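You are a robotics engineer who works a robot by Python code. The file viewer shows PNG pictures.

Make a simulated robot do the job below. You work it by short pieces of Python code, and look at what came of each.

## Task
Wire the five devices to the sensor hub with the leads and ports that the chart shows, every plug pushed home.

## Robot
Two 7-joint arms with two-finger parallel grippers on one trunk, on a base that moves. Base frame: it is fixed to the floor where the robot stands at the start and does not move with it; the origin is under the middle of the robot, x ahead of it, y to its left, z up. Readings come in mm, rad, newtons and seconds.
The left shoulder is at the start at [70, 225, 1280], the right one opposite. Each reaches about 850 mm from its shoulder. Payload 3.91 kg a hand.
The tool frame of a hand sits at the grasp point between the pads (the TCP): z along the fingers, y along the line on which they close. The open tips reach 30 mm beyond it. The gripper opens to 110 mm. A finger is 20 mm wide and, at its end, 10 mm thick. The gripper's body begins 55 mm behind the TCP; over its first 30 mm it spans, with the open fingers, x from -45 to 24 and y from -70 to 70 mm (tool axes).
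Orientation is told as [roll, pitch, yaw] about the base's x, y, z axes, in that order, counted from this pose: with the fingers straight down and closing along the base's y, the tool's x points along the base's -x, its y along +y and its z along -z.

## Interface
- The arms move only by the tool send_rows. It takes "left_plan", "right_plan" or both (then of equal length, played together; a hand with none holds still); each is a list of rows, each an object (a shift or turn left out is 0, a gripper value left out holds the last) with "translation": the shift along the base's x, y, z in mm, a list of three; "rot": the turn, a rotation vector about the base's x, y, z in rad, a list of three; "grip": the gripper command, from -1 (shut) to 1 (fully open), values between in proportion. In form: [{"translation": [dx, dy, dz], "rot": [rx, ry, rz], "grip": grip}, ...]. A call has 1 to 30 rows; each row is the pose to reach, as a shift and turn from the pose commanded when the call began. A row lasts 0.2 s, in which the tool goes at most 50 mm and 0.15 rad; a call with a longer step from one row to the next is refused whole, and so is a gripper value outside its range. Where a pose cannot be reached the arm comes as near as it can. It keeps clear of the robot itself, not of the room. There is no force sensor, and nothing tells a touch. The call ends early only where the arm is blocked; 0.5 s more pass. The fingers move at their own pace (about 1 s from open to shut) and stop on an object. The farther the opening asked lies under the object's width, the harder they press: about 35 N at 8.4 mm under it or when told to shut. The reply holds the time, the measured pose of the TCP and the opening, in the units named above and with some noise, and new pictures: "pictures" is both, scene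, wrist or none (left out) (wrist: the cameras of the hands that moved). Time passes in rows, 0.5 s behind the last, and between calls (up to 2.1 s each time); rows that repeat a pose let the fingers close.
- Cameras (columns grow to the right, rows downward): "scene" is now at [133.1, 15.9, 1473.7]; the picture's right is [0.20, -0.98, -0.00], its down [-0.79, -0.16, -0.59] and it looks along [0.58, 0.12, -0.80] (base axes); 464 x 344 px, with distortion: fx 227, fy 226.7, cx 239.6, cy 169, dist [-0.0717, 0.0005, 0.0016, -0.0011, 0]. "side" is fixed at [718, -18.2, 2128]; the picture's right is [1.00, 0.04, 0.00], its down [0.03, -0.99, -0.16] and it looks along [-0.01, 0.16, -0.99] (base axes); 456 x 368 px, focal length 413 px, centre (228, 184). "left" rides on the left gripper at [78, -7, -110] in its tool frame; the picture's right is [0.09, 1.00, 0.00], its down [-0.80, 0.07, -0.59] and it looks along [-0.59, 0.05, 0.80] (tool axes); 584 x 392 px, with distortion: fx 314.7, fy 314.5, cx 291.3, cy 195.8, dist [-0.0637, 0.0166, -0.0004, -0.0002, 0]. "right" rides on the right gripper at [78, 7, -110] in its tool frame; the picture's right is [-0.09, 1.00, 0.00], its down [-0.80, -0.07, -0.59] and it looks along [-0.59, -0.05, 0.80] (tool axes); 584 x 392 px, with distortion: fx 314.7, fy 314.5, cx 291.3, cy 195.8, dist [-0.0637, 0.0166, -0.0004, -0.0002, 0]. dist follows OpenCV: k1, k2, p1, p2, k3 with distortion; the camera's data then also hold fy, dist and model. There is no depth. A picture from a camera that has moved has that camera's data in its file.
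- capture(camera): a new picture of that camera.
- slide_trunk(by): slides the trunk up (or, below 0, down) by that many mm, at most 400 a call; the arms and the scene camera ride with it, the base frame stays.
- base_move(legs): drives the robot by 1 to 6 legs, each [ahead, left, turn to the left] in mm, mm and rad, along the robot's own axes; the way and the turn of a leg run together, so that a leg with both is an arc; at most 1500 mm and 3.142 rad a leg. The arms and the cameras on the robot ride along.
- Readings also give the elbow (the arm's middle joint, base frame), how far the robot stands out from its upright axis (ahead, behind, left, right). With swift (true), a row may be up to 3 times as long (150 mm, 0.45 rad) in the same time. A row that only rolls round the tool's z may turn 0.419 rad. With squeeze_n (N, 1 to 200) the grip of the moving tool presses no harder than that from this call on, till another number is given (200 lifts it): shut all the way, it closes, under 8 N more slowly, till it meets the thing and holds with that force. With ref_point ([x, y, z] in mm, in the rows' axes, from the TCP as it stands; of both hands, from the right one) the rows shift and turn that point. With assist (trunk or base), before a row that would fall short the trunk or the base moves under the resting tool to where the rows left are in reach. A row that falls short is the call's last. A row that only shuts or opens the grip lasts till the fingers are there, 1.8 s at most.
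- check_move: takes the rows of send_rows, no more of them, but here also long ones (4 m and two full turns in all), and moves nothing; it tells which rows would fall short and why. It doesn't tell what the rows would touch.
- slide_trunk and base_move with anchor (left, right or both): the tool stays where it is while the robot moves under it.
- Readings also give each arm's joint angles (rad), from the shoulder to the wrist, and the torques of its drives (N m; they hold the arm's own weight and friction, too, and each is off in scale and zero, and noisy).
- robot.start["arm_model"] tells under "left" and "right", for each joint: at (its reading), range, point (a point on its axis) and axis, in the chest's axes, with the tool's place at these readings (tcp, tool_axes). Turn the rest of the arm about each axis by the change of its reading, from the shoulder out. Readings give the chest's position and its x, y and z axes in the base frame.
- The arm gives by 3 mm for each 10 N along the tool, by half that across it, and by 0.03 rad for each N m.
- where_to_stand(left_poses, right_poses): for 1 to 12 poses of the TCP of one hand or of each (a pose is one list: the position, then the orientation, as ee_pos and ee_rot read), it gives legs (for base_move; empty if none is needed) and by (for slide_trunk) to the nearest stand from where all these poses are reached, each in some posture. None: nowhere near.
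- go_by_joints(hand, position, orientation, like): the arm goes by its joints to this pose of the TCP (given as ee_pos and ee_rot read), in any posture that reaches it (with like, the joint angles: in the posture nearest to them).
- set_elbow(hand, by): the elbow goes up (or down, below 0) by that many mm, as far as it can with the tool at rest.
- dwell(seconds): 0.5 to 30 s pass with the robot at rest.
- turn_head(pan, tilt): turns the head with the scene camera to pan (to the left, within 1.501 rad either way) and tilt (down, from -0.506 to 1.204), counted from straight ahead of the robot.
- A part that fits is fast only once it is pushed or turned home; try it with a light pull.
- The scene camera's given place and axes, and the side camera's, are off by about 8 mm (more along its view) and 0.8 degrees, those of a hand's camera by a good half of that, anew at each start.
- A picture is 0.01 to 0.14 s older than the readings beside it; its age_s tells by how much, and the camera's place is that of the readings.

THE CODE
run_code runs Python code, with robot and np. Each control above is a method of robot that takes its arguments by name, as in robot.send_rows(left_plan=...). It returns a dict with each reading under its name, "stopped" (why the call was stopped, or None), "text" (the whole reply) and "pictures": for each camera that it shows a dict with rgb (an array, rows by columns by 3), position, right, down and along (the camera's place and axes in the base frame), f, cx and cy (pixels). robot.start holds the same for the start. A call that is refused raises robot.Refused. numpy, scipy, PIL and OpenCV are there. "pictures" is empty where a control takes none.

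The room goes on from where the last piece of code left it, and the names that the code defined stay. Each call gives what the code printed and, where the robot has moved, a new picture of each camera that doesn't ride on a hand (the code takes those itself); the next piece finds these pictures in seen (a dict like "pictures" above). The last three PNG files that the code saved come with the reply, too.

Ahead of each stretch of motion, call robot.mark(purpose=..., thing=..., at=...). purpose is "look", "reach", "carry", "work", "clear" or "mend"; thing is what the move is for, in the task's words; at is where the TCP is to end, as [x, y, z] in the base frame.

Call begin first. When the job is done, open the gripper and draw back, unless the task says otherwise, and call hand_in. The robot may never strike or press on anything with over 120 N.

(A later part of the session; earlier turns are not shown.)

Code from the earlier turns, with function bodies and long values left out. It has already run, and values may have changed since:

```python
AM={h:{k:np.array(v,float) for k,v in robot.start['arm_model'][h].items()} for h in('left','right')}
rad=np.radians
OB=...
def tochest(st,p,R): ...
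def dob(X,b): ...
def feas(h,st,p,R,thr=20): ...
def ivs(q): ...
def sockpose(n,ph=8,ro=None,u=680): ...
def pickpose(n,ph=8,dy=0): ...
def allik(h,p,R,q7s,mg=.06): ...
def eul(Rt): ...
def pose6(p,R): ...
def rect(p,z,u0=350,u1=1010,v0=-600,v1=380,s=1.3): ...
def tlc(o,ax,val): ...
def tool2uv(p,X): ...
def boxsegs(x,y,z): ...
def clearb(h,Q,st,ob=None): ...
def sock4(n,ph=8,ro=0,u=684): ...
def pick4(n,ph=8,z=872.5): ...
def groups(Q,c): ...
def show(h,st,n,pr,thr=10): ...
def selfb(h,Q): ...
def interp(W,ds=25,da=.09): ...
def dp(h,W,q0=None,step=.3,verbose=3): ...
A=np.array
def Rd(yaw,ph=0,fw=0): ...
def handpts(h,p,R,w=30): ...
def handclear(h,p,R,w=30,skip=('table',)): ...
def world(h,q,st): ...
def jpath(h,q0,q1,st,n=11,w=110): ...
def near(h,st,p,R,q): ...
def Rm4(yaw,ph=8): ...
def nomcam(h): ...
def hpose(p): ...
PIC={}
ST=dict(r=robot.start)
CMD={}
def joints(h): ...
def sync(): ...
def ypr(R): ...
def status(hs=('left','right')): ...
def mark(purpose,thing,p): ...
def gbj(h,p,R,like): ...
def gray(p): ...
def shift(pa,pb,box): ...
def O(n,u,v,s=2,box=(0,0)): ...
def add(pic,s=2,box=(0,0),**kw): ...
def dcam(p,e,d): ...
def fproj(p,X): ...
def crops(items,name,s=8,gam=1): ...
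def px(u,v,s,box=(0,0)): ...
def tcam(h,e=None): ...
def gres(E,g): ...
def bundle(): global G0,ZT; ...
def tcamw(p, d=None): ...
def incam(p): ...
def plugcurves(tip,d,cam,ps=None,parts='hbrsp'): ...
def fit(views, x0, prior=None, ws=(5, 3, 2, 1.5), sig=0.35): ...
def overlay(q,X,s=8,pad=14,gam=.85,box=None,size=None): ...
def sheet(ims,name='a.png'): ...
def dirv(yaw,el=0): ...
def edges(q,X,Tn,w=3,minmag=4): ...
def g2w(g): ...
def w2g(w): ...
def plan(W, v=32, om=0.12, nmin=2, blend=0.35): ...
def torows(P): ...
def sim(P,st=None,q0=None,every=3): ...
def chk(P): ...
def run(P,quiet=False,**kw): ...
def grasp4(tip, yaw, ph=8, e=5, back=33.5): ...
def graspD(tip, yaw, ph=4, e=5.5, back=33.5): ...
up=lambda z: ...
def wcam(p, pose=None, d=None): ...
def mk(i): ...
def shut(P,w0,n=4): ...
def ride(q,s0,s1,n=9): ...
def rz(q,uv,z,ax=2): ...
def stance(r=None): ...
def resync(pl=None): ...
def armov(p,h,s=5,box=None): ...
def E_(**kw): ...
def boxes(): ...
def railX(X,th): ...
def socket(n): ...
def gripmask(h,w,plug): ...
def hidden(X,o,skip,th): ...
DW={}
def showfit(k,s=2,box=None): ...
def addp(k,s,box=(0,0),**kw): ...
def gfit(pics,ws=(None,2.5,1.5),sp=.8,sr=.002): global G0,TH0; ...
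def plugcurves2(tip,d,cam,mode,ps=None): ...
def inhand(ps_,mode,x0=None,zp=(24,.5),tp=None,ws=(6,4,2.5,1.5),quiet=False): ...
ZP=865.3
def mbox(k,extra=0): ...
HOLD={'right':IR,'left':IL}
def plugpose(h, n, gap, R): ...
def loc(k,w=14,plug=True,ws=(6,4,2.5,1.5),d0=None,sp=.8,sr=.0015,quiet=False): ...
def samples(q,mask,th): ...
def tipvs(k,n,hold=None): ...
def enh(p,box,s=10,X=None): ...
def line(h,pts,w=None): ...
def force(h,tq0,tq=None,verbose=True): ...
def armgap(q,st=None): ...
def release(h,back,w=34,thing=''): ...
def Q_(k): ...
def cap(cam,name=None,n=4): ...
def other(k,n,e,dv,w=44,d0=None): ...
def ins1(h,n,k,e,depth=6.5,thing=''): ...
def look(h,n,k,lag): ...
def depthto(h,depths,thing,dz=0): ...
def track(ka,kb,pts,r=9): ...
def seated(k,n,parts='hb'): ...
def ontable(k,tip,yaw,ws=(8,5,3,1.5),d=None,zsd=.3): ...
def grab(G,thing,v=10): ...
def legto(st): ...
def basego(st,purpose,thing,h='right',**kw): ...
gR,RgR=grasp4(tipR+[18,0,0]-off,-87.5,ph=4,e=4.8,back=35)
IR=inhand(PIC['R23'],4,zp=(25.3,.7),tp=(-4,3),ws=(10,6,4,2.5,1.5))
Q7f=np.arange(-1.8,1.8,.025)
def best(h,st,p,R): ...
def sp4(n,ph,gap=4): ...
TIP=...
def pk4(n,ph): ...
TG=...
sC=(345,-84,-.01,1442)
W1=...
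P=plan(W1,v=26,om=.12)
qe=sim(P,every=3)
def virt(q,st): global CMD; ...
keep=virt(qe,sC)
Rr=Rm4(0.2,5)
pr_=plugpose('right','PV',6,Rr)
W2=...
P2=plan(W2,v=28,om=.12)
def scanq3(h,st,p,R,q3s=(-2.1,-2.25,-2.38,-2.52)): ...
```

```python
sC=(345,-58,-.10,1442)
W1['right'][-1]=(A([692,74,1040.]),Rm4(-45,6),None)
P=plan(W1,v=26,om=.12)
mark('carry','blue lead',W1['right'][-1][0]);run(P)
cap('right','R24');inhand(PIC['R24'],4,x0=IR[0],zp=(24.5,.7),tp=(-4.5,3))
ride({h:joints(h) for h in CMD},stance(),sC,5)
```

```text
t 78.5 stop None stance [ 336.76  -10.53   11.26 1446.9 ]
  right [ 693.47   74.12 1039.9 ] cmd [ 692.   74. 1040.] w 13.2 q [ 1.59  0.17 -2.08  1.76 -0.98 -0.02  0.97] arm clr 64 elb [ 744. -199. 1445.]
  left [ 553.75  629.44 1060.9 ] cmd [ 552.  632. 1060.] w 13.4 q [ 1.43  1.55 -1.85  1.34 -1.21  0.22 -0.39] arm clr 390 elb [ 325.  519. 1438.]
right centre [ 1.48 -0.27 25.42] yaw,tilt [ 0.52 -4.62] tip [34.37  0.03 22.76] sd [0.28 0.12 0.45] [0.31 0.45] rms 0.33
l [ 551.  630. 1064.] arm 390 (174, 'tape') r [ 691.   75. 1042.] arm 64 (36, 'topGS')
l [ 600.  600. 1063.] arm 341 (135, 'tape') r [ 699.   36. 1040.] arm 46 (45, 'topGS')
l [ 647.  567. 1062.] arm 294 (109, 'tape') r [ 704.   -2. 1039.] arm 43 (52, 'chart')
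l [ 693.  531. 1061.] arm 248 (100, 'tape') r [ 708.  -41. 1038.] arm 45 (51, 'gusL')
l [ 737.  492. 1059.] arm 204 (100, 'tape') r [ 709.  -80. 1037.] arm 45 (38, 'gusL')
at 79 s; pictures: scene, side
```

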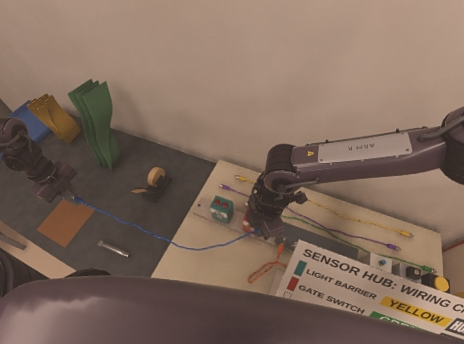

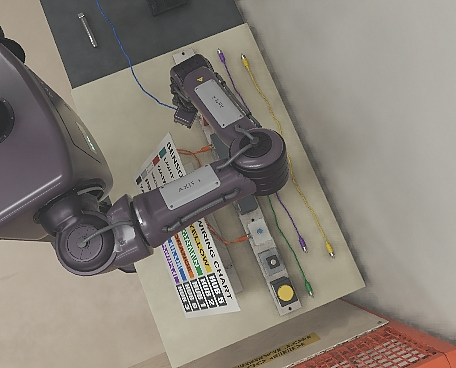

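```python
import inspect
status()
print(stance())
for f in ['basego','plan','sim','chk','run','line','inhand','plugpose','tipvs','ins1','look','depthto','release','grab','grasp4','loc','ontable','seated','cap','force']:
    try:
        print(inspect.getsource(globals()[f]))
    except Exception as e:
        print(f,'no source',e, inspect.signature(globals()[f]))
```

```text
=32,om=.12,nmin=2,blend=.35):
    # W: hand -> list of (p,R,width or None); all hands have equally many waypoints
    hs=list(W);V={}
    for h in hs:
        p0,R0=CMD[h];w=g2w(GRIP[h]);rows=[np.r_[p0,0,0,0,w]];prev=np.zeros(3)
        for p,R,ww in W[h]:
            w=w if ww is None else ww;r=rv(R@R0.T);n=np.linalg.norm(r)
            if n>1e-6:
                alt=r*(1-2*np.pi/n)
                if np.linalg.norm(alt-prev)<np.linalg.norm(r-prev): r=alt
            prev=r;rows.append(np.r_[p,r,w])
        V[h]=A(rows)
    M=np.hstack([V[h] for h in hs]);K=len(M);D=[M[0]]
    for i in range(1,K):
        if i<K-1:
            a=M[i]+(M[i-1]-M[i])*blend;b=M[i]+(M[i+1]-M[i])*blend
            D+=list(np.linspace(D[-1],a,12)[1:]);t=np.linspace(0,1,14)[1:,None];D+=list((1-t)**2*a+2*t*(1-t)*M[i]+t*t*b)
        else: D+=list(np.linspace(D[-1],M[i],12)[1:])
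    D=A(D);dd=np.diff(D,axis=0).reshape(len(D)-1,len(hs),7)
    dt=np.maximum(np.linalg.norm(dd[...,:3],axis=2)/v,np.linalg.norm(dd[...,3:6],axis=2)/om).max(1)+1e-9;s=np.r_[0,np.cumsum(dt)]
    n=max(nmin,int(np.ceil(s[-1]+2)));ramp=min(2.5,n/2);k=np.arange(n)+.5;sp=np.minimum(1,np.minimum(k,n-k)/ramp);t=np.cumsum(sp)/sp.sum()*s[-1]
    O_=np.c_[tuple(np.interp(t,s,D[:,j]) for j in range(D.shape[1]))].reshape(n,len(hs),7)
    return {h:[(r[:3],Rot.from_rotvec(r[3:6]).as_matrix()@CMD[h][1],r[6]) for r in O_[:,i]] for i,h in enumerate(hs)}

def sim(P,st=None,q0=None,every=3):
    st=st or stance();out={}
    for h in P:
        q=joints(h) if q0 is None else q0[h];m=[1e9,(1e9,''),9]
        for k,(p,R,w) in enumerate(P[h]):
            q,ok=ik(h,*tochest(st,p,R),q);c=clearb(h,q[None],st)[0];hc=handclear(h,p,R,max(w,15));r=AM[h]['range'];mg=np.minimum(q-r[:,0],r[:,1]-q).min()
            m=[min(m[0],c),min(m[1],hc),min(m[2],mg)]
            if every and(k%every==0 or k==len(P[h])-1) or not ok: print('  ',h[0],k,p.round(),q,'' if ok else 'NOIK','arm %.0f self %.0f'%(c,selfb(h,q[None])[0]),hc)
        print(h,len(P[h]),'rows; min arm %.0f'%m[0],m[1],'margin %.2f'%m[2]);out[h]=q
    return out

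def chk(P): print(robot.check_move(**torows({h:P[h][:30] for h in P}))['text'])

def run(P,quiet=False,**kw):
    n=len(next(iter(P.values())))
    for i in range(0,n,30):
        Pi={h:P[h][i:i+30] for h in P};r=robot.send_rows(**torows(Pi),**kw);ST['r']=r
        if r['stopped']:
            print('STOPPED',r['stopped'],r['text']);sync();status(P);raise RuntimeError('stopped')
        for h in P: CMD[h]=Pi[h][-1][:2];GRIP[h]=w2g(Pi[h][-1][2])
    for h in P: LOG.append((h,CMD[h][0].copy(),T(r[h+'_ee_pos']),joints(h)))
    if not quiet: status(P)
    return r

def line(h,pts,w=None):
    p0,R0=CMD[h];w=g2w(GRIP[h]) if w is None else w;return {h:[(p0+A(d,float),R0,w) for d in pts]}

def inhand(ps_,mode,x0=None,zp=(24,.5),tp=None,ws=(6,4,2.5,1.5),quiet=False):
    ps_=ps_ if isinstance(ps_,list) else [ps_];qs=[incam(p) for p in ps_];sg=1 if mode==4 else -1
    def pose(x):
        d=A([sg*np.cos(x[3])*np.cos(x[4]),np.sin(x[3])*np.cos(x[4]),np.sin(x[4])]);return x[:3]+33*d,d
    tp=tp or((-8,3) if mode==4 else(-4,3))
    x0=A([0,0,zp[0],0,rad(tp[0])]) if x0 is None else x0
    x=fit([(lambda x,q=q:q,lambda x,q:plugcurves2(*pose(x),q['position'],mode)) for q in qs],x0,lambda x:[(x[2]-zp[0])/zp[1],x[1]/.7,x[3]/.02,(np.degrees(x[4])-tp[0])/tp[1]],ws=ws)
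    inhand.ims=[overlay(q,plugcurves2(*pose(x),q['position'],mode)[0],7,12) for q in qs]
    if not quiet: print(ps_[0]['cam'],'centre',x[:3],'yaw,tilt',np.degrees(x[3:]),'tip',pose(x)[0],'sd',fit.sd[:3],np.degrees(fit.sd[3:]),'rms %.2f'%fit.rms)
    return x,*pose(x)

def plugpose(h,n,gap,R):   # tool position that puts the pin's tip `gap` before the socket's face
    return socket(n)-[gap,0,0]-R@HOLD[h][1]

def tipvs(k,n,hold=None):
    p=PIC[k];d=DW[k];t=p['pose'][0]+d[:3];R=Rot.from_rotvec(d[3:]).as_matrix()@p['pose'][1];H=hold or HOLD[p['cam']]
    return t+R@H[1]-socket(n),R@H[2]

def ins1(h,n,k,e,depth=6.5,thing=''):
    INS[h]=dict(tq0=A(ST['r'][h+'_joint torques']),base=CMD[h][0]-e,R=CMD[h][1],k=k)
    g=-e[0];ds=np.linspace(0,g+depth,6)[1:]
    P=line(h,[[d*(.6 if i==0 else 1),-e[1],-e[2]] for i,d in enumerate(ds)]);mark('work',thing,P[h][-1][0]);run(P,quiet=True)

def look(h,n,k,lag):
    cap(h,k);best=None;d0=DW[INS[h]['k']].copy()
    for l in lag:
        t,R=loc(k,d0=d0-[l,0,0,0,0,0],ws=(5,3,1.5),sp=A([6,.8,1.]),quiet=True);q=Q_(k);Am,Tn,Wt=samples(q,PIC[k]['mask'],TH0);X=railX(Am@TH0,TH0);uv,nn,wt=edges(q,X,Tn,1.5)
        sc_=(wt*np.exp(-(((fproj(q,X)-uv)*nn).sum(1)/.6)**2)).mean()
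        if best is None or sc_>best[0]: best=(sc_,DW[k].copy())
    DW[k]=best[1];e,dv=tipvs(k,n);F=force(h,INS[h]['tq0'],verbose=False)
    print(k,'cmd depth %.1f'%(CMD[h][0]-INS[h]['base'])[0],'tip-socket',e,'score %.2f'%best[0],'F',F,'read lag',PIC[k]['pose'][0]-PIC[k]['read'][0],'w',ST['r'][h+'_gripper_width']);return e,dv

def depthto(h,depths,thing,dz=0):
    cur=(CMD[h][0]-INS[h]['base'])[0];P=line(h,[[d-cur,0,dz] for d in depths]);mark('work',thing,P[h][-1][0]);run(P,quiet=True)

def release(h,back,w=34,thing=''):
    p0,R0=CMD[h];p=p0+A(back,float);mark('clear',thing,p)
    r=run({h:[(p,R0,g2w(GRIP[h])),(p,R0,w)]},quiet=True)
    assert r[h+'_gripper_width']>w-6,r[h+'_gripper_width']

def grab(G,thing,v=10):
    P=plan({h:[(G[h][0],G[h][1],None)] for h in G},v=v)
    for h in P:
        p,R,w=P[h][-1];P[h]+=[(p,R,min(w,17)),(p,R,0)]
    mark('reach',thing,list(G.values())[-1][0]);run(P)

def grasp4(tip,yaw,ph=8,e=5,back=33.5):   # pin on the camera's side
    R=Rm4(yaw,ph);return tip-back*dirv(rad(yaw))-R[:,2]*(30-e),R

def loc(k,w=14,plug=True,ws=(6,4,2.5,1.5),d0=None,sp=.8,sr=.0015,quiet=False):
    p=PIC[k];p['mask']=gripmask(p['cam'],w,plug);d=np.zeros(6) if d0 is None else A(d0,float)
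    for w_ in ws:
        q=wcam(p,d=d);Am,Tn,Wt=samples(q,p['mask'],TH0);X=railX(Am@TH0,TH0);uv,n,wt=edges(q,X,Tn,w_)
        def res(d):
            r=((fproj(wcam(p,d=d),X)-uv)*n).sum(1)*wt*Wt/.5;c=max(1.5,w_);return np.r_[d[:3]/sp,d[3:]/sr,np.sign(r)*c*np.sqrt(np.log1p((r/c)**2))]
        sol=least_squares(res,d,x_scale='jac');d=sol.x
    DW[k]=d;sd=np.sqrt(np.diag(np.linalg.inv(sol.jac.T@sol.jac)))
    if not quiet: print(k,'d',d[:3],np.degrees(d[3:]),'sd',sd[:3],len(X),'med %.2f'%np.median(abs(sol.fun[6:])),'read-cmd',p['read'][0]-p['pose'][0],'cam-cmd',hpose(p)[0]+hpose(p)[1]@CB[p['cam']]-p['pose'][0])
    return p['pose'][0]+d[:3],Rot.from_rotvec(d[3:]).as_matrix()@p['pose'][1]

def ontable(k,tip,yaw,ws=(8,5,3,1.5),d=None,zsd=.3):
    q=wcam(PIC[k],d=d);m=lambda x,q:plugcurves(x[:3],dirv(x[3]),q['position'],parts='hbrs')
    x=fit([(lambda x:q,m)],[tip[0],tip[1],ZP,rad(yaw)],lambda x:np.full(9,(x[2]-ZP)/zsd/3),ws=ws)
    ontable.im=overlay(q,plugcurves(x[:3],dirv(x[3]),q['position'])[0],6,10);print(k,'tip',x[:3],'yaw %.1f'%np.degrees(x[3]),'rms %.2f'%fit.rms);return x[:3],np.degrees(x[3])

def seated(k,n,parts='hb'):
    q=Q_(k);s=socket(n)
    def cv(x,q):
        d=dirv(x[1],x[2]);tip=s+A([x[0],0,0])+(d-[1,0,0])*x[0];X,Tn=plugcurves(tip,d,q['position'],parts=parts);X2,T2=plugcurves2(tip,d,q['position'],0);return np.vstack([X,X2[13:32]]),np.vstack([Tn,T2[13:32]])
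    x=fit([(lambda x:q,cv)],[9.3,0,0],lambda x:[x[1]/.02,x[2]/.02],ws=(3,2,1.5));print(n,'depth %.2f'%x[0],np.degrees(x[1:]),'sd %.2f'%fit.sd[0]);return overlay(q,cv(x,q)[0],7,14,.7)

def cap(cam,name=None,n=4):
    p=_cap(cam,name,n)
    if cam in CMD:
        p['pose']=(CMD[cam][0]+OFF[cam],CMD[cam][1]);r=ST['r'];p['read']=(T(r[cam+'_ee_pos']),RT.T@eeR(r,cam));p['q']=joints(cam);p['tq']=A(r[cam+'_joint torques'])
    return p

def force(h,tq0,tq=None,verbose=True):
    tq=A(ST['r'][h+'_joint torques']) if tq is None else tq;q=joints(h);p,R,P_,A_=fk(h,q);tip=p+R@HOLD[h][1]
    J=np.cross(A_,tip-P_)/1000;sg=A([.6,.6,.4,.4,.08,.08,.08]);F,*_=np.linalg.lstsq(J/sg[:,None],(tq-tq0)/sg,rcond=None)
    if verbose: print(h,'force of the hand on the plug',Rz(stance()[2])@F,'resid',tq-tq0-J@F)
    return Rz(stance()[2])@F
at 79 s; pictures: none, as the robot has not moved
```

```python
status()
print(stance())
```

```text
t 78.5 stop None stance [ 336.76  -10.53   11.26 1446.9 ]
  left [ 553.75  629.44 1060.9 ] cmd [ 552.  632. 1060.] w 13.4 q [ 1.43  1.55 -1.85  1.34 -1.21  0.22 -0.39] arm clr 390 elb [ 325.  519. 1438.]
  right [ 693.47   74.12 1039.9 ] cmd [ 692.   74. 1040.] w 13.2 q [ 1.59  0.17 -2.08  1.76 -0.98 -0.02  0.97] arm clr 64 elb [ 744. -199. 1445.]
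(np.float64(336.760879696093), np.float64(-10.533553200094298), np.float64(0.19651951509186197), np.float64(1446.9))
at 79 s; pictures: none, as the robot has not moved
```

```python
sC=(345,-58,-.10,1442)
qq={h:joints(h) for h in('left','right')}
ride(qq,stance(),sC,5)
basego(sC,'carry','blue lead')
cap('right','R25');cap('left','L18')
sheet([PIC['L18']['rgb'],PIC['R25']['rgb']],'a.png')
```

```text
l [ 551.  630. 1064.] arm 390 (174, 'tape') r [ 691.   75. 1042.] arm 64 (36, 'topGS')
l [ 600.  600. 1063.] arm 341 (135, 'tape') r [ 699.   36. 1040.] arm 46 (45, 'topGS')
l [ 647.  567. 1062.] arm 294 (109, 'tape') r [ 704.   -2. 1039.] arm 43 (52, 'chart')
l [ 693.  531. 1061.] arm 248 (100, 'tape') r [ 708.  -41. 1038.] arm 45 (51, 'gusL')
l [ 737.  492. 1059.] arm 204 (100, 'tape') r [ 709.  -80. 1037.] arm 45 (38, 'gusL')
 [5.961513527977371, -47.984243194262426, -0.296519515091862] [340.8, 85.9, 0.323]
t 80.4 stop None stance [ 346.98  -60.59   -5.55 1447.3 ]
  left [ 738.   490.6 1061.6] cmd [ 737.49  491.16 1061.83] w 13.4 q [ 1.43  1.55 -1.85  1.33 -1.21  0.22 -0.39] arm clr 203 elb [ 489.  450. 1437.]
  right [ 710.68  -82.93 1038.5 ] cmd [ 710.64  -82.16 1039.14] w 13.2 q [ 1.59  0.17 -2.08  1.76 -0.98 -0.02  0.97] arm clr 47 elb [ 687. -358. 1442.]
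at 80 s; pictures: scene, side, a.png
```

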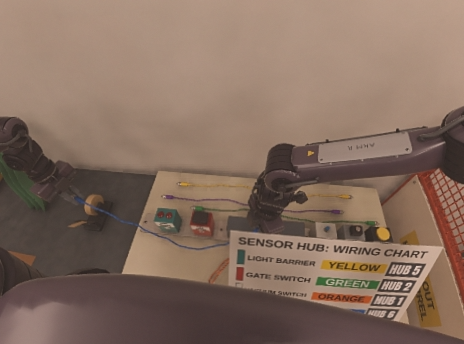

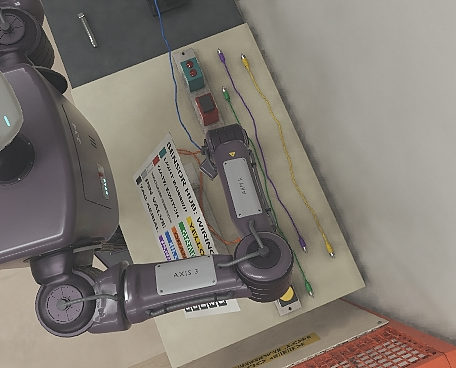

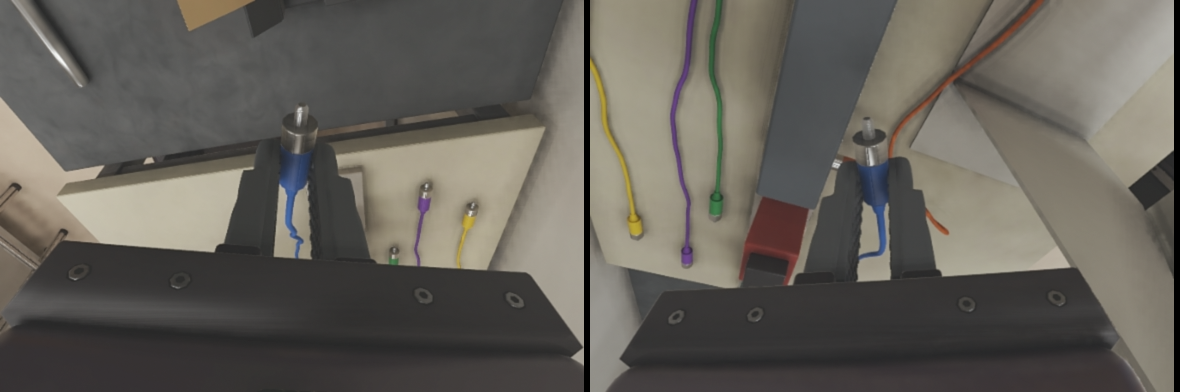

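```python
print(HOLD)
IRb=inhand([PIC['R24'],PIC['R25']],4,x0=A([1.5,-.27,25.4,0,rad(-4.6)]),zp=(25.4,.5),tp=(-5.5,3));ims=list(inhand.ims)
ILb=inhand([PIC['L17'],PIC['L18']],4,x0=HOLD['left'][0],zp=(25.4,.5),tp=(-8,3));ims+=list(inhand.ims)
sheet(ims,'a.png')
for h in CMD:
    R=CMD[h][1];print(h,np.degrees(np.arctan2(R[1,0],R[0,0])),np.degrees(np.arcsin(R[2,0])),R)
print(OB)
```

```text
{'right': (array([ 2.28,  0.14, 24.12, -0.01, -0.09]), array([35.15, -0.15, 21.22]), array([ 1.  , -0.01, -0.09])), 'left': (array([-0.1 , -0.11, 25.47, -0.  , -0.16]), array([32.49, -0.16, 20.3 ]), array([ 0.99, -0.  , -0.16]))}
right centre [ 1.55 -0.25 25.29] yaw,tilt [ 0.51 -4.7 ] tip [34.44  0.04 22.59] sd [0.19 0.08 0.29] [0.23 0.29] rms 0.36
left centre [-0.81 -0.07 28.18] yaw,tilt [  0.57 -13.53] tip [31.27  0.25 20.46] sd [0.23 0.1  0.37] [0.24 0.31] rms 0.43
left 73.9894221294826 -7.948382764029862 [[ 0.27  0.96 -0.04]
 [ 0.95 -0.28 -0.13]
 [-0.14 -0.   -0.99]]
right -61.76676661563863 -6.3425616644752125 [[ 0.47 -0.88 -0.05]
 [-0.88 -0.47  0.1 ]
 [-0.11  0.   -0.99]]
{'chart': (array([ 551.5, -225.5, 1093.5]), array([  4., 211., 151.]), array([[ 0.87,  0.  ,  0.5 ],
       [ 0.  ,  1.  ,  0.  ],
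       [-0.5 ,  0.  ,  0.87]])), 'hub': (array([ 749.2 , -104.3 ,  904.09]), array([ 24.3 , 124.95,  46.29]), array([[1., 0., 0.],
       [0., 1., 0.],
       [0., 0., 1.]])), 'LB': (array([748.27, 225.76, 909.05]), array([24.89, 32.64, 51.25]), array([[1., 0., 0.],
       [0., 1., 0.],
       [0., 0., 1.]])), 'GS': (array([748.7 , 105.69, 909.05]), array([24.89, 32.64, 51.25]), array([[1., 0., 0.],
       [0., 1., 0.],
       [0., 0., 1.]])), 'VS': (array([ 750.16, -294.4 ,  909.05]), array([24.89, 32.64, 51.25]), array([[1., 0., 0.],
       [0., 1., 0.],
       [0., 0., 1.]])), 'PV': (array([ 750.48, -384.76,  909.05]), array([24.89, 32.64, 51.25]), array([[1., 0., 0.],
       [0., 1., 0.],
       [0., 0., 1.]])), 'TA': (array([ 750.81, -474.65,  909.05]), array([24.89, 32.64, 51.25]), array([[1., 0., 0.],
       [0., 1., 0.],
       [0., 0., 1.]])), 'table': (array([ 678.5, -107.5,  842.9]), array([309.5, 459.5,  14.9]), array([[1., 0., 0.],
       [0., 1., 0.],
       [0., 0., 1.]])), 'fence': (array([   0., -716., 1150.]), array([1500.,   84., 1150.]), array([[1., 0., 0.],
       [0., 1., 0.],
       [0., 0., 1.]])), 'wall': (array([1100.,  300., 1250.]), array([ 100., 1200., 1250.]), array([[1., 0., 0.],
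       [0., 1., 0.],
       [0., 0., 1.]])), 'gusL': -94.0, 'gusR': -357.0, 'folders': (array([880., 935., 980.]), array([120., 165., 180.]), array([[1., 0., 0.],
       [0., 1., 0.],
       [0., 0., 1.]])), 'tape': (array([795., 560., 865.]), array([85., 40., 65.]), array([[1., 0., 0.],
       [0., 1., 0.],
       [0., 0., 1.]])), 'topVS': (array([ 750.23, -295.12,  971.  ]), array([ 9.,  9., 11.]), array([[1., 0., 0.],
       [0., 1., 0.],
       [0., 0., 1.]])), 'topPV': (array([ 750.52, -385.08,  977.  ]), array([17., 17., 17.]), array([[1., 0., 0.],
       [0., 1., 0.],
       [0., 0., 1.]])), 'topGS': (array([748.91, 105.4 , 970.  ]), array([19., 23., 10.]), array([[1., 0., 0.],
       [0., 1., 0.],
       [0., 0., 1.]])), 'topLB': (array([748.52, 225.49, 966.  ]), array([13., 27.,  6.]), array([[1., 0., 0.],
       [0., 1., 0.],
       [0., 0., 1.]])), 'topTA': (array([ 750.82, -475.1 ,  966.5 ]), array([25. , 25. ,  6.5]), array([[1., 0., 0.],
       [0., 1., 0.],
       [0., 0., 1.]]))}
at 80 s; pictures: a.png
```

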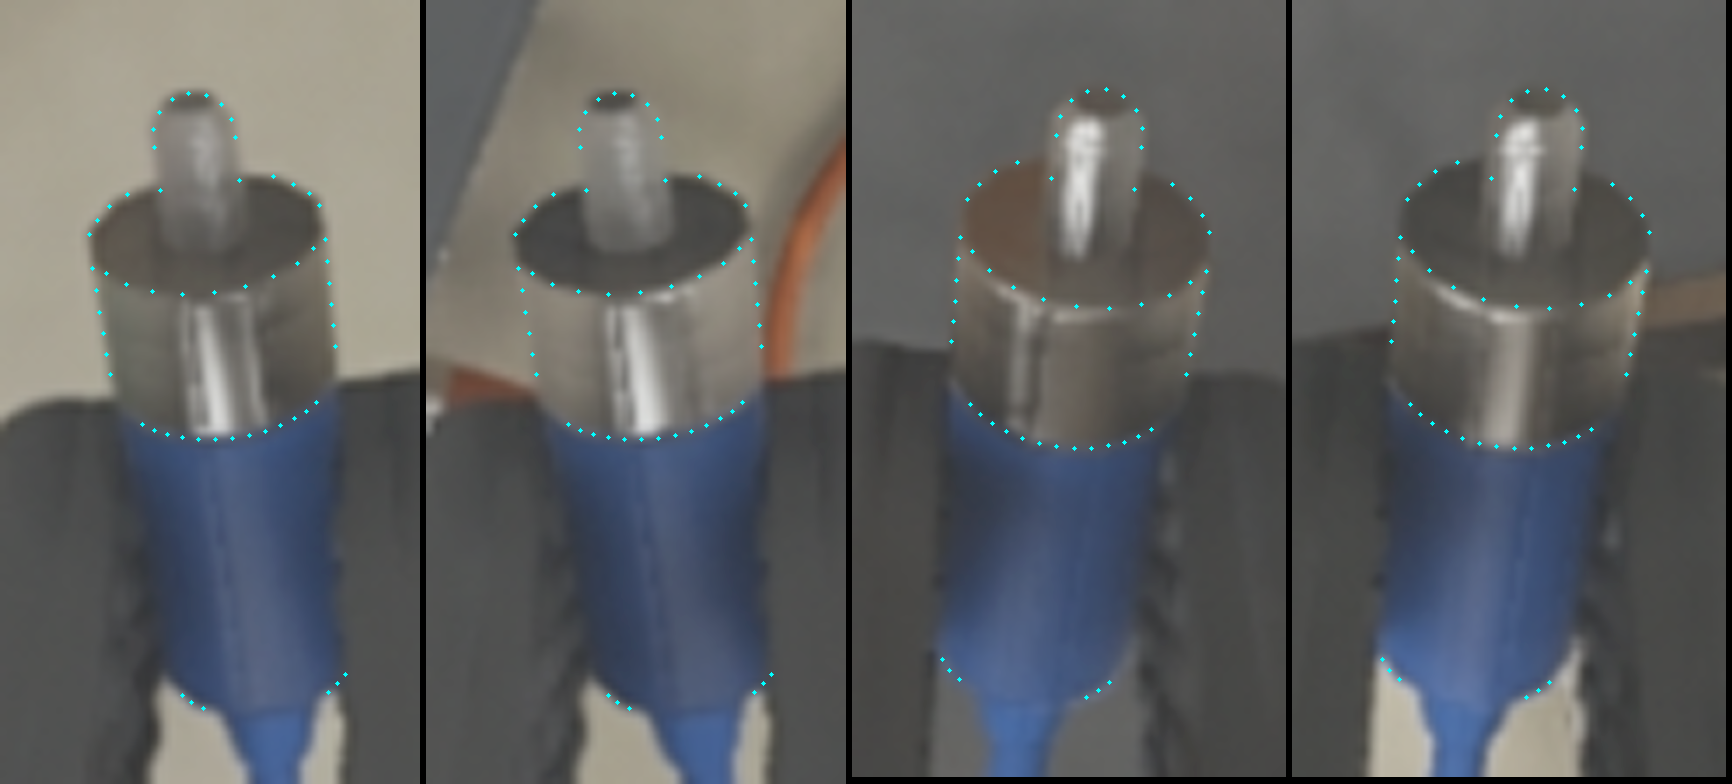

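```python
HOLD['right']=IRb
Rr=Rm4(.2,5);pr=plugpose('right','PV',4,Rr);print(pr)
W={'right':[(A([706,-200,1020.]),Rm4(-35,6),None),(A([694,-320,985.]),Rm4(-8,5),None),(pr+up(42),Rr,None)],
   'left':[(A([680,368,1055.]),Rm4(72,8),None),(A([655,245,1040.]),Rm4(66,8),None),(A([648,175,1030.]),Rm4(60,8),None)]}
P=plan(W,v=32,om=.12)
qe=sim(P,every=1)
print([round(np.linalg.norm(a[0]-b[0])) for a,b in zip(P['left'],P['right'])])
print(armgap(qe))
P2={'right':[(pr+up(z),Rr,0) for z in(30,15,0)]+[(pr+[d,0,0],Rr,0) for d in(7,14)]}
sim(P2,q0=qe,every=1)
print(scanq3('right',stance(),pr,Rr));print(scanq3('right',stance(),pr+up(42),Rr))
```

```text
[ 688.88 -384.92  933.71]
   r 0 [ 710.  -88. 1038.] [ 1.59  0.18 -2.1   1.76 -0.97 -0.01  0.94]  arm 49 self 166 (40, 'gusL')
   r 1 [ 710. -104. 1036.] [ 1.6   0.22 -2.12  1.79 -0.95 -0.01  0.86]  arm 49 self 169 (46, 'gusL')
   r 2 [ 709. -131. 1031.] [ 1.62  0.28 -2.17  1.82 -0.92 -0.    0.71]  arm 49 self 173 (50, 'hub')
   r 3 [ 708. -158. 1027.] [ 1.65  0.33 -2.23  1.85 -0.89  0.    0.56]  arm 50 self 174 (45, 'hub')
   r 4 [ 706. -186. 1022.] [ 1.67  0.39 -2.28  1.87 -0.85  0.01  0.41]  arm 50 self 176 (40, 'hub')
   r 5 [ 704. -215. 1015.] [ 1.69  0.44 -2.35  1.88 -0.82  0.01  0.25]  arm 49 self 180 (34, 'hub')
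   r 6 [ 702. -244. 1007.] [ 1.71  0.48 -2.41  1.89 -0.78  0.    0.08]  arm 44 self 183 (27, 'hub')
   r 7 [ 699. -274.  998.] [ 1.73  0.53 -2.48  1.89 -0.74 -0.   -0.1 ]  arm 37 self 186 (16, 'VS')
   r 8 [ 696. -304.  990.] [ 1.73  0.58 -2.54  1.88 -0.72 -0.01 -0.28]  arm 32 self 192 (18, 'VS')
   r 9 [ 693. -333.  983.] [ 1.71  0.67 -2.54  1.86 -0.74 -0.03 -0.47]  arm 28 self 201 (22, 'VS')
   r 10 [ 691. -362.  979.] [ 1.7   0.75 -2.54  1.84 -0.75 -0.04 -0.63]  arm 26 self 211 (27, 'PV')
   r 11 [ 689. -379.  977.] [ 1.7   0.8  -2.54  1.82 -0.76 -0.04 -0.73]  arm 25 self 217 (27, 'PV')
   r 12 [ 689. -385.  976.] [ 1.69  0.81 -2.54  1.81 -0.76 -0.04 -0.76]  arm 24 self 220 (28, 'PV')
right 13 rows; min arm 24 (16, 'VS') margin 0.03
   l 0 [ 735.  485. 1062.] [ 1.43  1.56 -1.86  1.36 -1.2   0.22 -0.37]  arm 205 self 290 (103, 'tape')
   l 1 [ 727.  468. 1061.] [ 1.43  1.59 -1.86  1.45 -1.19  0.18 -0.33]  arm 215 self 290 (107, 'tape')
   l 2 [ 714.  440. 1059.] [ 1.42  1.64 -1.86  1.59 -1.17  0.14 -0.25]  arm 229 self 291 (120, 'tape')
   l 3 [ 700.  412. 1057.] [ 1.42  1.68 -1.87  1.72 -1.15  0.09 -0.18]  arm 241 self 290 (139, 'tape')
   l 4 [ 688.  383. 1055.] [ 1.41  1.71 -1.88  1.83 -1.13  0.04 -0.11]  arm 251 self 290 (125, 'LB')
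   l 5 [ 678.  353. 1053.] [ 1.41  1.71 -1.9   1.93 -1.11 -0.   -0.05]  arm 258 self 270 (103, 'LB')
   l 6 [ 671.  323. 1049.] [ 1.4   1.69 -1.91  2.01 -1.09 -0.05  0.02]  arm 261 self 243 (84, 'LB')
   l 7 [ 665.  292. 1046.] [ 1.39  1.65 -1.93  2.08 -1.07 -0.1   0.08]  arm 263 self 218 (73, 'LB')
   l 8 [ 659.  261. 1042.] [ 1.38  1.6  -1.95  2.14 -1.05 -0.15  0.15]  arm 261 self 194 (66, 'LB')
   l 9 [ 654.  231. 1038.] [ 1.36  1.52 -1.96  2.18 -1.03 -0.2   0.22]  arm 229 self 173 (67, 'LB')
   l 10 [ 650.  200. 1034.] [ 1.35  1.43 -1.97  2.2  -1.03 -0.24  0.28]  arm 198 self 155 (66, 'LB')
   l 11 [ 649.  181. 1031.] [ 1.34  1.36 -1.98  2.21 -1.02 -0.27  0.32]  arm 179 self 142 (69, 'LB')
   l 12 [ 648.  175. 1030.] [ 1.34  1.34 -1.98  2.21 -1.02 -0.27  0.34]  arm 173 self 138 (70, 'LB')
left 13 rows; min arm 173 (66, 'LB') margin 0.26
[574, 573, 572, 571, 570, 570, 569, 569, 569, 568, 566, 564, 564]
458.16133927034895
   r 0 [ 689. -385.  964.] [ 1.66  0.79 -2.53  1.78 -0.73 -0.04 -0.76]  arm 22 self 220 (27, 'PV')
   r 1 [ 689. -385.  949.] [ 1.61  0.77 -2.53  1.74 -0.7  -0.04 -0.77]  arm 22 self 221 (17, 'topPV')
   r 2 [ 689. -385.  934.] [ 1.57  0.75 -2.53  1.7  -0.68 -0.04 -0.77]  arm 21 self 221 (15, 'topPV')
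   r 3 [ 696. -385.  934.] [ 1.56  0.73 -2.52  1.68 -0.68 -0.03 -0.77]  arm 26 self 222 (8, 'topPV')
   r 4 [ 703. -385.  934.] [ 1.56  0.72 -2.52  1.66 -0.68 -0.01 -0.77]  arm 30 self 221 (1, 'topPV')
right 5 rows; min arm 21 (1, 'topPV') margin 0.03
-2.10: f17 c5  -2.25: f24 c11  -2.38: f32 c16  -2.52: f44 c21
-2.10: f6 c29  -2.25: f12 c31  -2.38: f19 c28  -2.52: f31 c25
at 80 s; pictures: none, as the robot has not moved
```

```python
def plugclear(h,p,R,skip=('table',)):
    tip=p+R@HOLD[h][1];d=R@HOLD[h][2];X=tip-np.linspace(0,50,11)[:,None]*d;r=np.where(np.linspace(0,50,11)<9,2.5,7.5)
    return min((round(float((dob(X,b)-r).min())),k) for k,b in OB.items() if k not in skip)
Rr=Rm4(.2,4);pr=plugpose('right','PV',4,Rr);print(pr)
W={'right':[(A([702,-200,1022.]),Rm4(-35,6),None),(A([688,-320,990.]),Rm4(-8,5),None),(pr+up(42),Rr,None)],
   'left':[(A([680,368,1055.]),Rm4(72,8),None),(A([655,245,1040.]),Rm4(66,8),None),(A([648,175,1030.]),Rm4(60,8),None)]}
P=plan(W,v=32,om=.12)
qe=sim(P,every=0)
print([plugclear('right',*a[:2]) for a in P['right']])
chk(P)
ims=[]
for k,p in PIC.items():
    try:
        q=Q_(k) if k in DW else (wcam(p) if p['cam'] in CMD else None)
        if q is None: continue
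        uv=fproj(q,A([[750.5,-385,975.]]))[0];dist=np.linalg.norm(q['position']-[750,-385,975])
        if 10<uv[0]<574 and 10<uv[1]<260 and (A([750,-385,975])-q['position'])@q['along']>0: print(k,uv,round(dist),q['position'].round(),k in DW)
    except Exception as e: pass
```

```text
[ 688.44 -384.92  933.15]
right 13 rows; min arm 21 (22, 'VS') margin 0.03
left 13 rows; min arm 173 (66, 'LB') margin 0.26
[(55, 'hub'), (52, 'hub'), (48, 'hub'), (44, 'hub'), (40, 'hub'), (34, 'hub'), (19, 'VS'), (12, 'VS'), (7, 'VS'), (9, 'VS'), (2, 'PV'), (2, 'PV'), (2, 'PV')]
every row is in reach
R1 [296.54 237.84] 575 [ 352. -353. 1388.] True
at 80 s; pictures: scene, side
```

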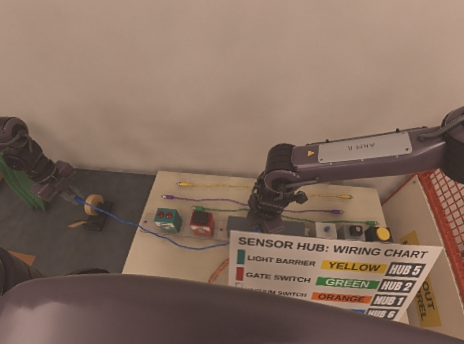

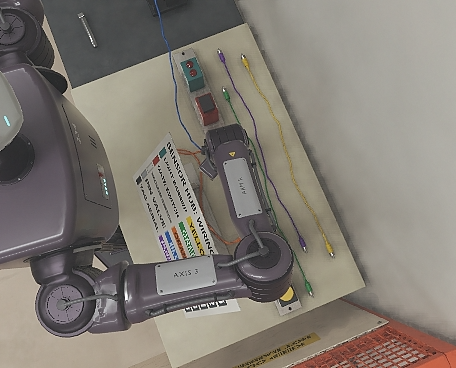

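```python
t,R=loc('R25',sp=2.5,sr=.004)
sheet([showfit('R25')],'b.png')
pr=plugpose('right','PV',9,Rr)
W={'right':[(A([702,-200,1022.]),Rm4(-35,6),None),(A([687,-320,994.]),Rm4(-8,5),None),(pr+up(48),Rr,None)],
   'left':[(A([680,368,1055.]),Rm4(72,8),None),(A([655,245,1040.]),Rm4(66,8),None),(A([648,175,1030.]),Rm4(60,8),None)]}
P=plan(W,v=32,om=.12)
qe=sim(P,every=0)
print([plugclear('right',*a[:2]) for a in P['right']])
assert np.abs(DW['R25'][:3]).max()<4
mark('carry','blue lead',pr+up(48));run(P)
cap('right','R26');cap('left','L19')
sheet([PIC['L19']['rgb'],PIC['R26']['rgb']],'a.png')
```

```text
R25 d [ 0.32 -0.72  0.48] [-0.03 -0.05 -0.08] sd [0.37 1.01 0.62] 67 med 0.15 read-cmd [ 0.04 -0.77 -0.64] cam-cmd [-0.04  0.77  0.64]
right 13 rows; min arm 19 (24, 'VS') margin 0.03
left 13 rows; min arm 173 (66, 'LB') margin 0.26
[(55, 'hub'), (52, 'hub'), (48, 'hub'), (44, 'hub'), (40, 'hub'), (35, 'hub'), (21, 'VS'), (15, 'VS'), (10, 'VS'), (11, 'VS'), (6, 'PV'), (7, 'PV'), (7, 'PV')]
t 84.2 stop None stance [ 345.32  -62.58   -5.54 1447.8 ]
  right [ 684.53 -385.47  981.3 ] cmd [ 683.44 -384.92  981.15] w 13.2 q [ 1.47  1.   -2.17  1.84 -0.96 -0.18 -0.88] arm clr 2 elb [ 538. -551. 1420.]
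  left [ 649.28  176.31 1029.3 ] cmd [ 648.  175. 1030.] w 13.4 q [ 1.28  1.36 -1.91  2.21 -1.03 -0.28  0.33] arm clr 173 elb [ 544.  435. 1416.]
at 84 s; pictures: scene, side, b.png, a.png
```

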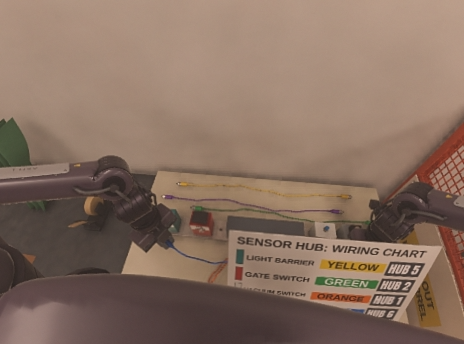

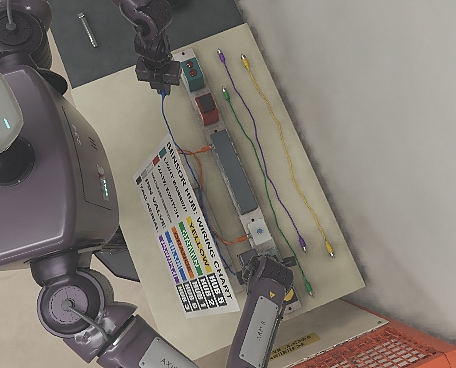

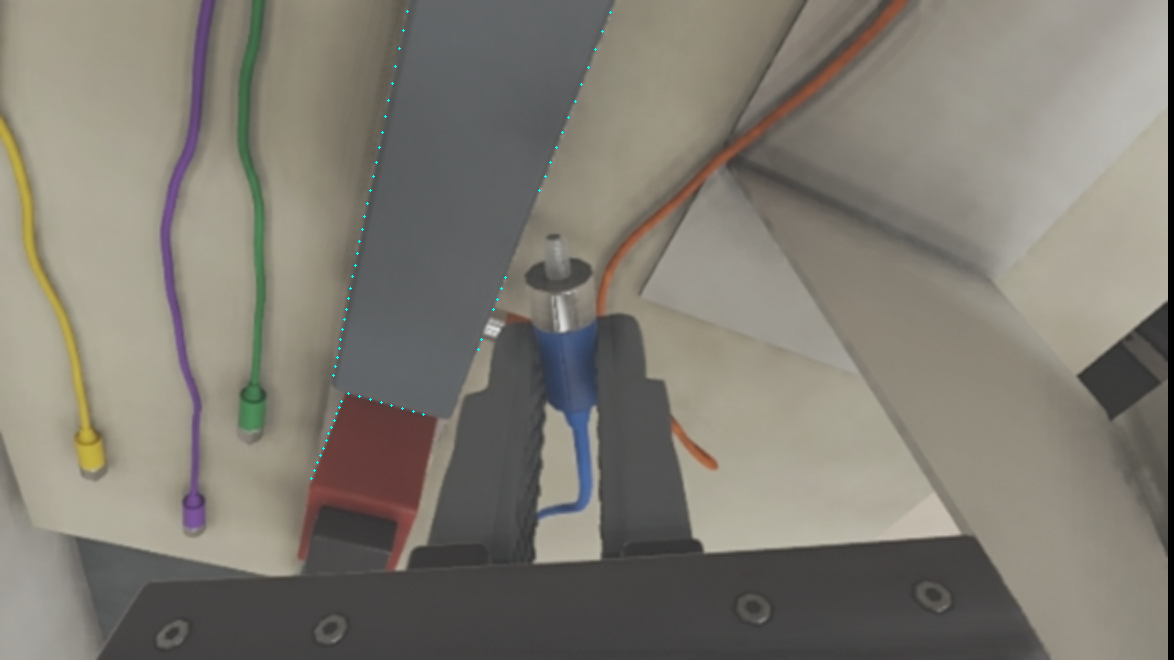

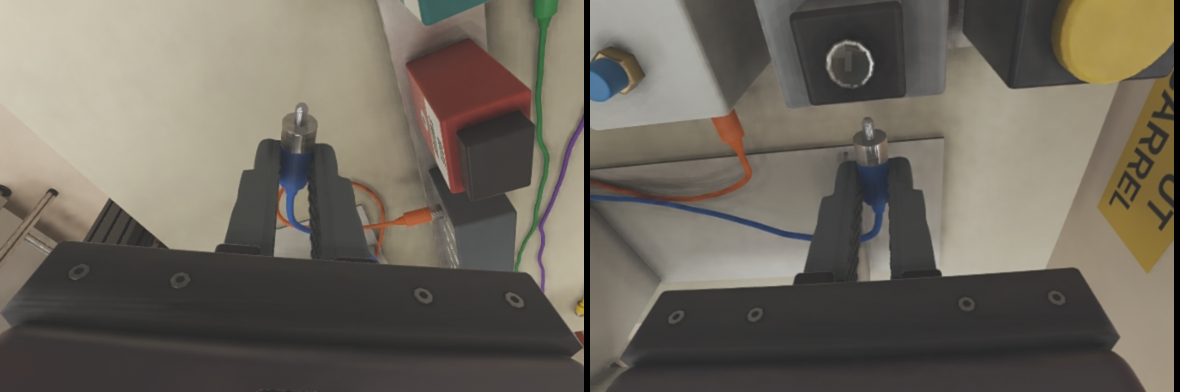

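```python
r=ST['r'];print(r['text'])
q=joints('right');print('fence',clearb('right',q[None],stance(),('fence',)),'chart',clearb('right',q[None],stance(),('chart',)))
t,R=loc('R26',sp=2.5,sr=.004)
print(tipvs('R26','PV'))
sheet([showfit('R26')],'b.png')
for z,g in((48,9),(0,4),(0,-9)):
    p_=plugpose('right','PV',g,Rr)+up(z)
    Q=allik('right',*tochest(stance(),p_,Rr),np.arange(-1.8,1.8,.004),.01);Q=Q[(Q[:,2]<-1.3)&(Q[:,0]>.3)]
    for a in(-2.0,-2.17,-2.3,-2.4,-2.5):
        q=Q[np.abs(Q[:,2]-a).argmin()];print(z,g,q,world('right',q,stance())[2][3].round(),'f%d c%d'%(clearb('right',q[None],stance(),('fence',))[0],clearb('right',q[None],stance(),('chart',))[0]))
print(AM['right']['range'])
```

```text
clock: 84.2
left_ee_pos: [520.5, 426.3, 1029.3]
left_ee_rot: [0.001, -0.137, -1.669]
left_gripper_width: 13.4
left_joint angles: [1.281, 1.356, -1.908, 2.213, -1.035, -0.279, 0.325]
left_joint torques: [6.46, 2.72, 3.65, 3.16, 0.11, 0.09, 0.03]
left_elbow: [318.3, 619.1, 1415.9]
right_ee_pos: [782.3, -72.0, 981.3]
right_ee_rot: [-0.001, -0.068, -2.717]
right_gripper_width: 13.2
right_joint angles: [1.473, 0.997, -2.175, 1.838, -0.965, -0.178, -0.878]
right_joint torques: [11.84, 0.5, 6.2, 1.67, -0.01, 0.03, -0.03]
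right_elbow: [716.7, -283.1, 1419.5]
left joints allow a turn about the tool's z of: [3.316, -2.618]
right joints allow a turn about the tool's z of: [4.014, -2.269]
trunk travel left (down, up): [-943.0, -3.0]
robot x, y, heading: [340.8, 86.0, 0.323]
stands out: [480.0, 265.0, 585.0, 546.0]
chest position: [345.1, 85.5, 1447.8]
chest axes: [[0.9478, 0.3187, -0.0033], [-0.3187, 0.9478, -0.0002], [0.0031, 0.0013, 1.0]]
head pan, tilt: [0.199, 0.93]
fence [1.77] chart [23.92]
R26 d [ 1.26  0.12 -0.44] [-0.08  0.01  0.2 ] sd [0.2  0.19 0.6 ] 47 med 0.17 read-cmd [ 1.09 -0.55  0.15] cam-cmd [1.09 1.15 0.71]
(array([-7.75,  0.2 , 47.55]), array([ 1.  , -0.  ,  0.01]))
48 9 [ 1.34  1.03 -2.    1.81 -1.04 -0.22 -0.92] [ 533. -556. 1401.] f-1 c24
48 9 [ 1.47  0.99 -2.17  1.82 -0.97 -0.17 -0.88] [ 547. -551. 1419.] f3 c25
48 9 [ 1.56  0.95 -2.29  1.83 -0.91 -0.14 -0.84] [ 557. -545. 1433.] f8 c23
48 9 [ 1.63  0.91 -2.4   1.84 -0.85 -0.11 -0.81] [ 567. -539. 1445.] f14 c22
48 9 [ 1.69  0.86 -2.5   1.85 -0.79 -0.08 -0.77] [ 577. -532. 1457.] f22 c20
0 4 [ 1.23  0.94 -2.01  1.67 -0.94 -0.22 -0.98] [ 548. -542. 1377.] f12 c-1
0 4 [ 1.35  0.9  -2.17  1.68 -0.86 -0.17 -0.92] [ 563. -536. 1393.] f18 c5
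0 4 [ 1.43  0.86 -2.3   1.69 -0.8  -0.13 -0.88] [ 575. -530. 1406.] f24 c10
0 4 [ 1.49  0.82 -2.4   1.7  -0.74 -0.1  -0.83] [ 586. -523. 1417.] f31 c15
0 4 [ 1.55  0.77 -2.5   1.7  -0.68 -0.07 -0.78] [ 597. -514. 1428.] f40 c17
0 -9 [ 1.24  0.91 -2.    1.62 -0.94 -0.2  -0.98] [ 556. -536. 1376.] f17 c5
0 -9 [ 1.35  0.87 -2.17  1.64 -0.87 -0.14 -0.92] [ 571. -530. 1393.] f23 c12
0 -9 [ 1.44  0.83 -2.3   1.65 -0.8  -0.1  -0.87] [ 583. -523. 1407.] f30 c18
0 -9 [ 1.5   0.79 -2.4   1.66 -0.75 -0.07 -0.83] [ 593. -516. 1418.] f37 c22
0 -9 [ 1.55  0.74 -2.5   1.66 -0.68 -0.04 -0.78] [ 604. -508. 1428.] f46 c26
[[-1.15  2.97]
 [-0.4   2.57]
 [-2.57  2.57]
 [ 0.03  2.51]
 [-1.47  1.47]
 [-2.01  2.01]
 [-3.    3.  ]]
at 84 s; pictures: b.png
```

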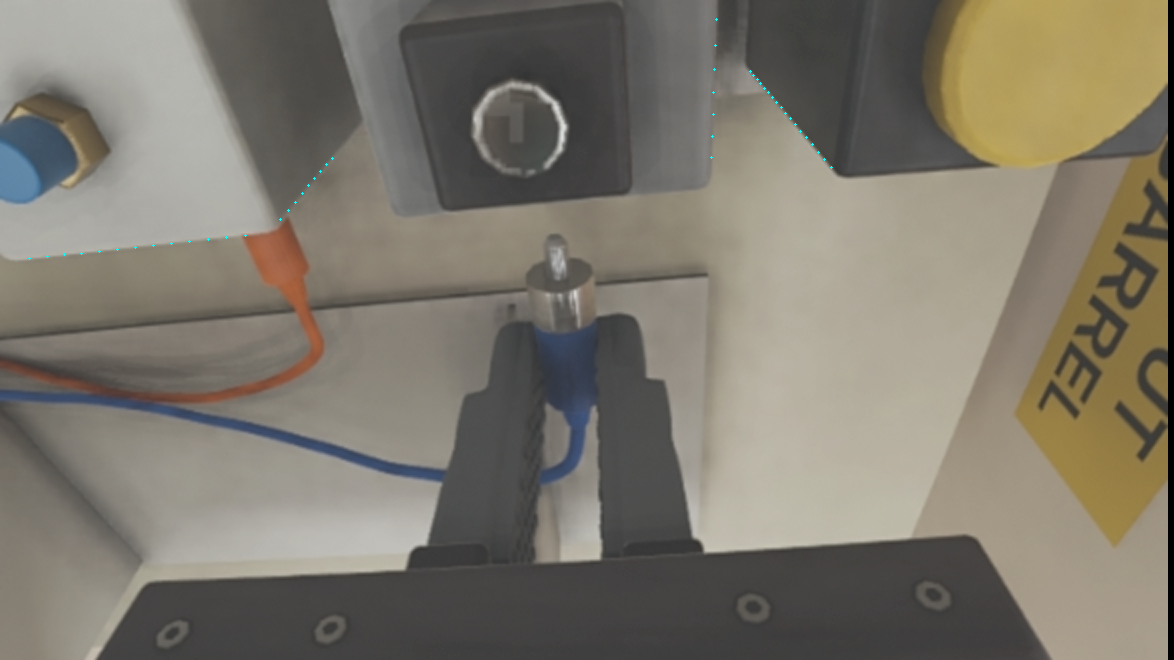

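```python
q=Q_('R26')
cs=A([[401,30],[623,3],[632,192],[441,210]])/2
for z in(975,980,985,990,995):
    X=A([rz(q,c,z,2) for c in cs]);print(z,X[:,:2].round(1).tolist(),X.mean(0).round(1))
for z in(980,985,990,995,1000):
    print(z,rz(q,A([520,128.])/2,z,2))
mark('carry','blue lead',CMD['right'][0])
ST['r']=r=robot.set_elbow(hand='right',by=28);print(r['stopped']);status()
```

```text
975 [[762.4, -367.7], [762.8, -400.7], [733.9, -400.9], [733.6, -367.2]] [ 748.2 -384.1  975. ]
980 [[763.2, -369.0], [763.6, -400.5], [736.0, -400.6], [735.8, -368.6]] [ 749.6 -384.7  980. ]
985 [[763.9, -370.4], [764.3, -400.2], [738.1, -400.4], [737.9, -370.0]] [ 751.1 -385.2  985. ]
990 [[764.7, -371.7], [765.1, -400.0], [740.3, -400.1], [740.1, -371.3]] [ 752.5 -385.8  990. ]
995 [[765.5, -373.0], [765.9, -399.8], [742.4, -399.9], [742.2, -372.7]] [ 754.  -386.3  995. ]
980 [ 747.91 -383.8   980.  ]
985 [ 749.45 -384.4   985.  ]
990 [ 750.99 -384.99  990.  ]
995 [ 752.53 -385.58  995.  ]
1000 [ 754.07 -386.18 1000.  ]
None
t 85.0 stop None stance [ 345.53  -62.13   -5.54 1447.8 ]
  left [ 650.48  176.54 1029.3 ] cmd [ 648.  175. 1030.] w 13.4 q [ 1.34  1.35 -1.98  2.21 -1.02 -0.27  0.33] arm clr 174 elb [ 544.  434. 1418.]
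  right [ 684.71 -385.33  981.5 ] cmd [ 683.44 -384.92  981.15] w 13.2 q [ 1.64  0.91 -2.41  1.85 -0.84 -0.11 -0.81] arm clr 14 elb [ 566. -537. 1446.]
at 85 s; pictures: scene, side
```

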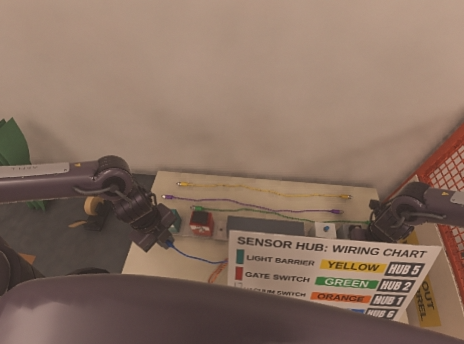

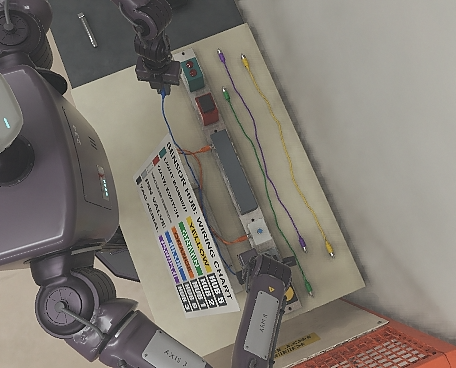

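```python
OB['topPV']=(A([750.5,-385,972.]),A([14,16,12.]),np.eye(3))
cap('right','R27');t,R=loc('R27',d0=DW['R26'],sp=2.5,sr=.004)
IRb=inhand([PIC['R24'],PIC['R25'],PIC['R26'],PIC['R27']],4,x0=HOLD['right'][0],zp=(25.4,.5),tp=(-5.5,3));HOLD['right']=IRb
off=(DW['R26'][:3]+DW['R27'][:3])/2
Rr=Rm4(.2,4.7);pr=plugpose('right','PV',4,Rr)-off
P=plan({'right':[(pr+[-3,0,15],Rr,None),(pr,Rr,None)]},v=16)
sim(P,every=0);print([plugclear('right',*a[:2]) for a in P['right']])
mark('carry','blue lead',pr);run(P)
cap('right','R28');t,R=loc('R28',d0=np.r_[off,0,0,0],sp=2.5,sr=.003);print(tipvs('R28','PV'))
sheet([showfit('R28')],'b.png')
```

```text
R27 d [ 1.29  0.03 -0.56] [-0.07  0.01  0.11] sd [0.2  0.19 0.61] 47 med 0.08 read-cmd [ 1.26 -0.41  0.35] cam-cmd [1.25 1.25 0.92]
right centre [ 1.66 -0.27 25.15] yaw,tilt [ 0.63 -4.9 ] tip [34.54  0.1  22.33] sd [0.14 0.06 0.22] [0.15 0.2 ] rms 0.29
right 5 rows; min arm 16 (18, 'topTA') margin 0.15
[(7, 'PV'), (6, 'PV'), (6, 'PV'), (4, 'PV'), (3, 'PV')]
t 86.4 stop None stance [ 345.19  -62.63   -5.54 1447.8 ]
  right [ 688.12 -384.56  934.6 ] cmd [ 687.36 -384.94  933.8 ] w 13.2 q [ 1.38  0.89 -2.22  1.7  -0.85 -0.16 -0.9 ] arm clr 8 elb [ 565. -532. 1397.]
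R28 d [ 0.81  0.39 -0.13] [ 0.01 -0.01  0.17] sd [0.2  0.15 0.35] 18 med 0.15 read-cmd [0.77 0.38 0.8 ] cam-cmd [1.41 1.93 0.59]
(array([-4.45,  0.41,  0.38]), array([ 1., -0.,  0.]))
at 86 s; pictures: scene, side, b.png
```

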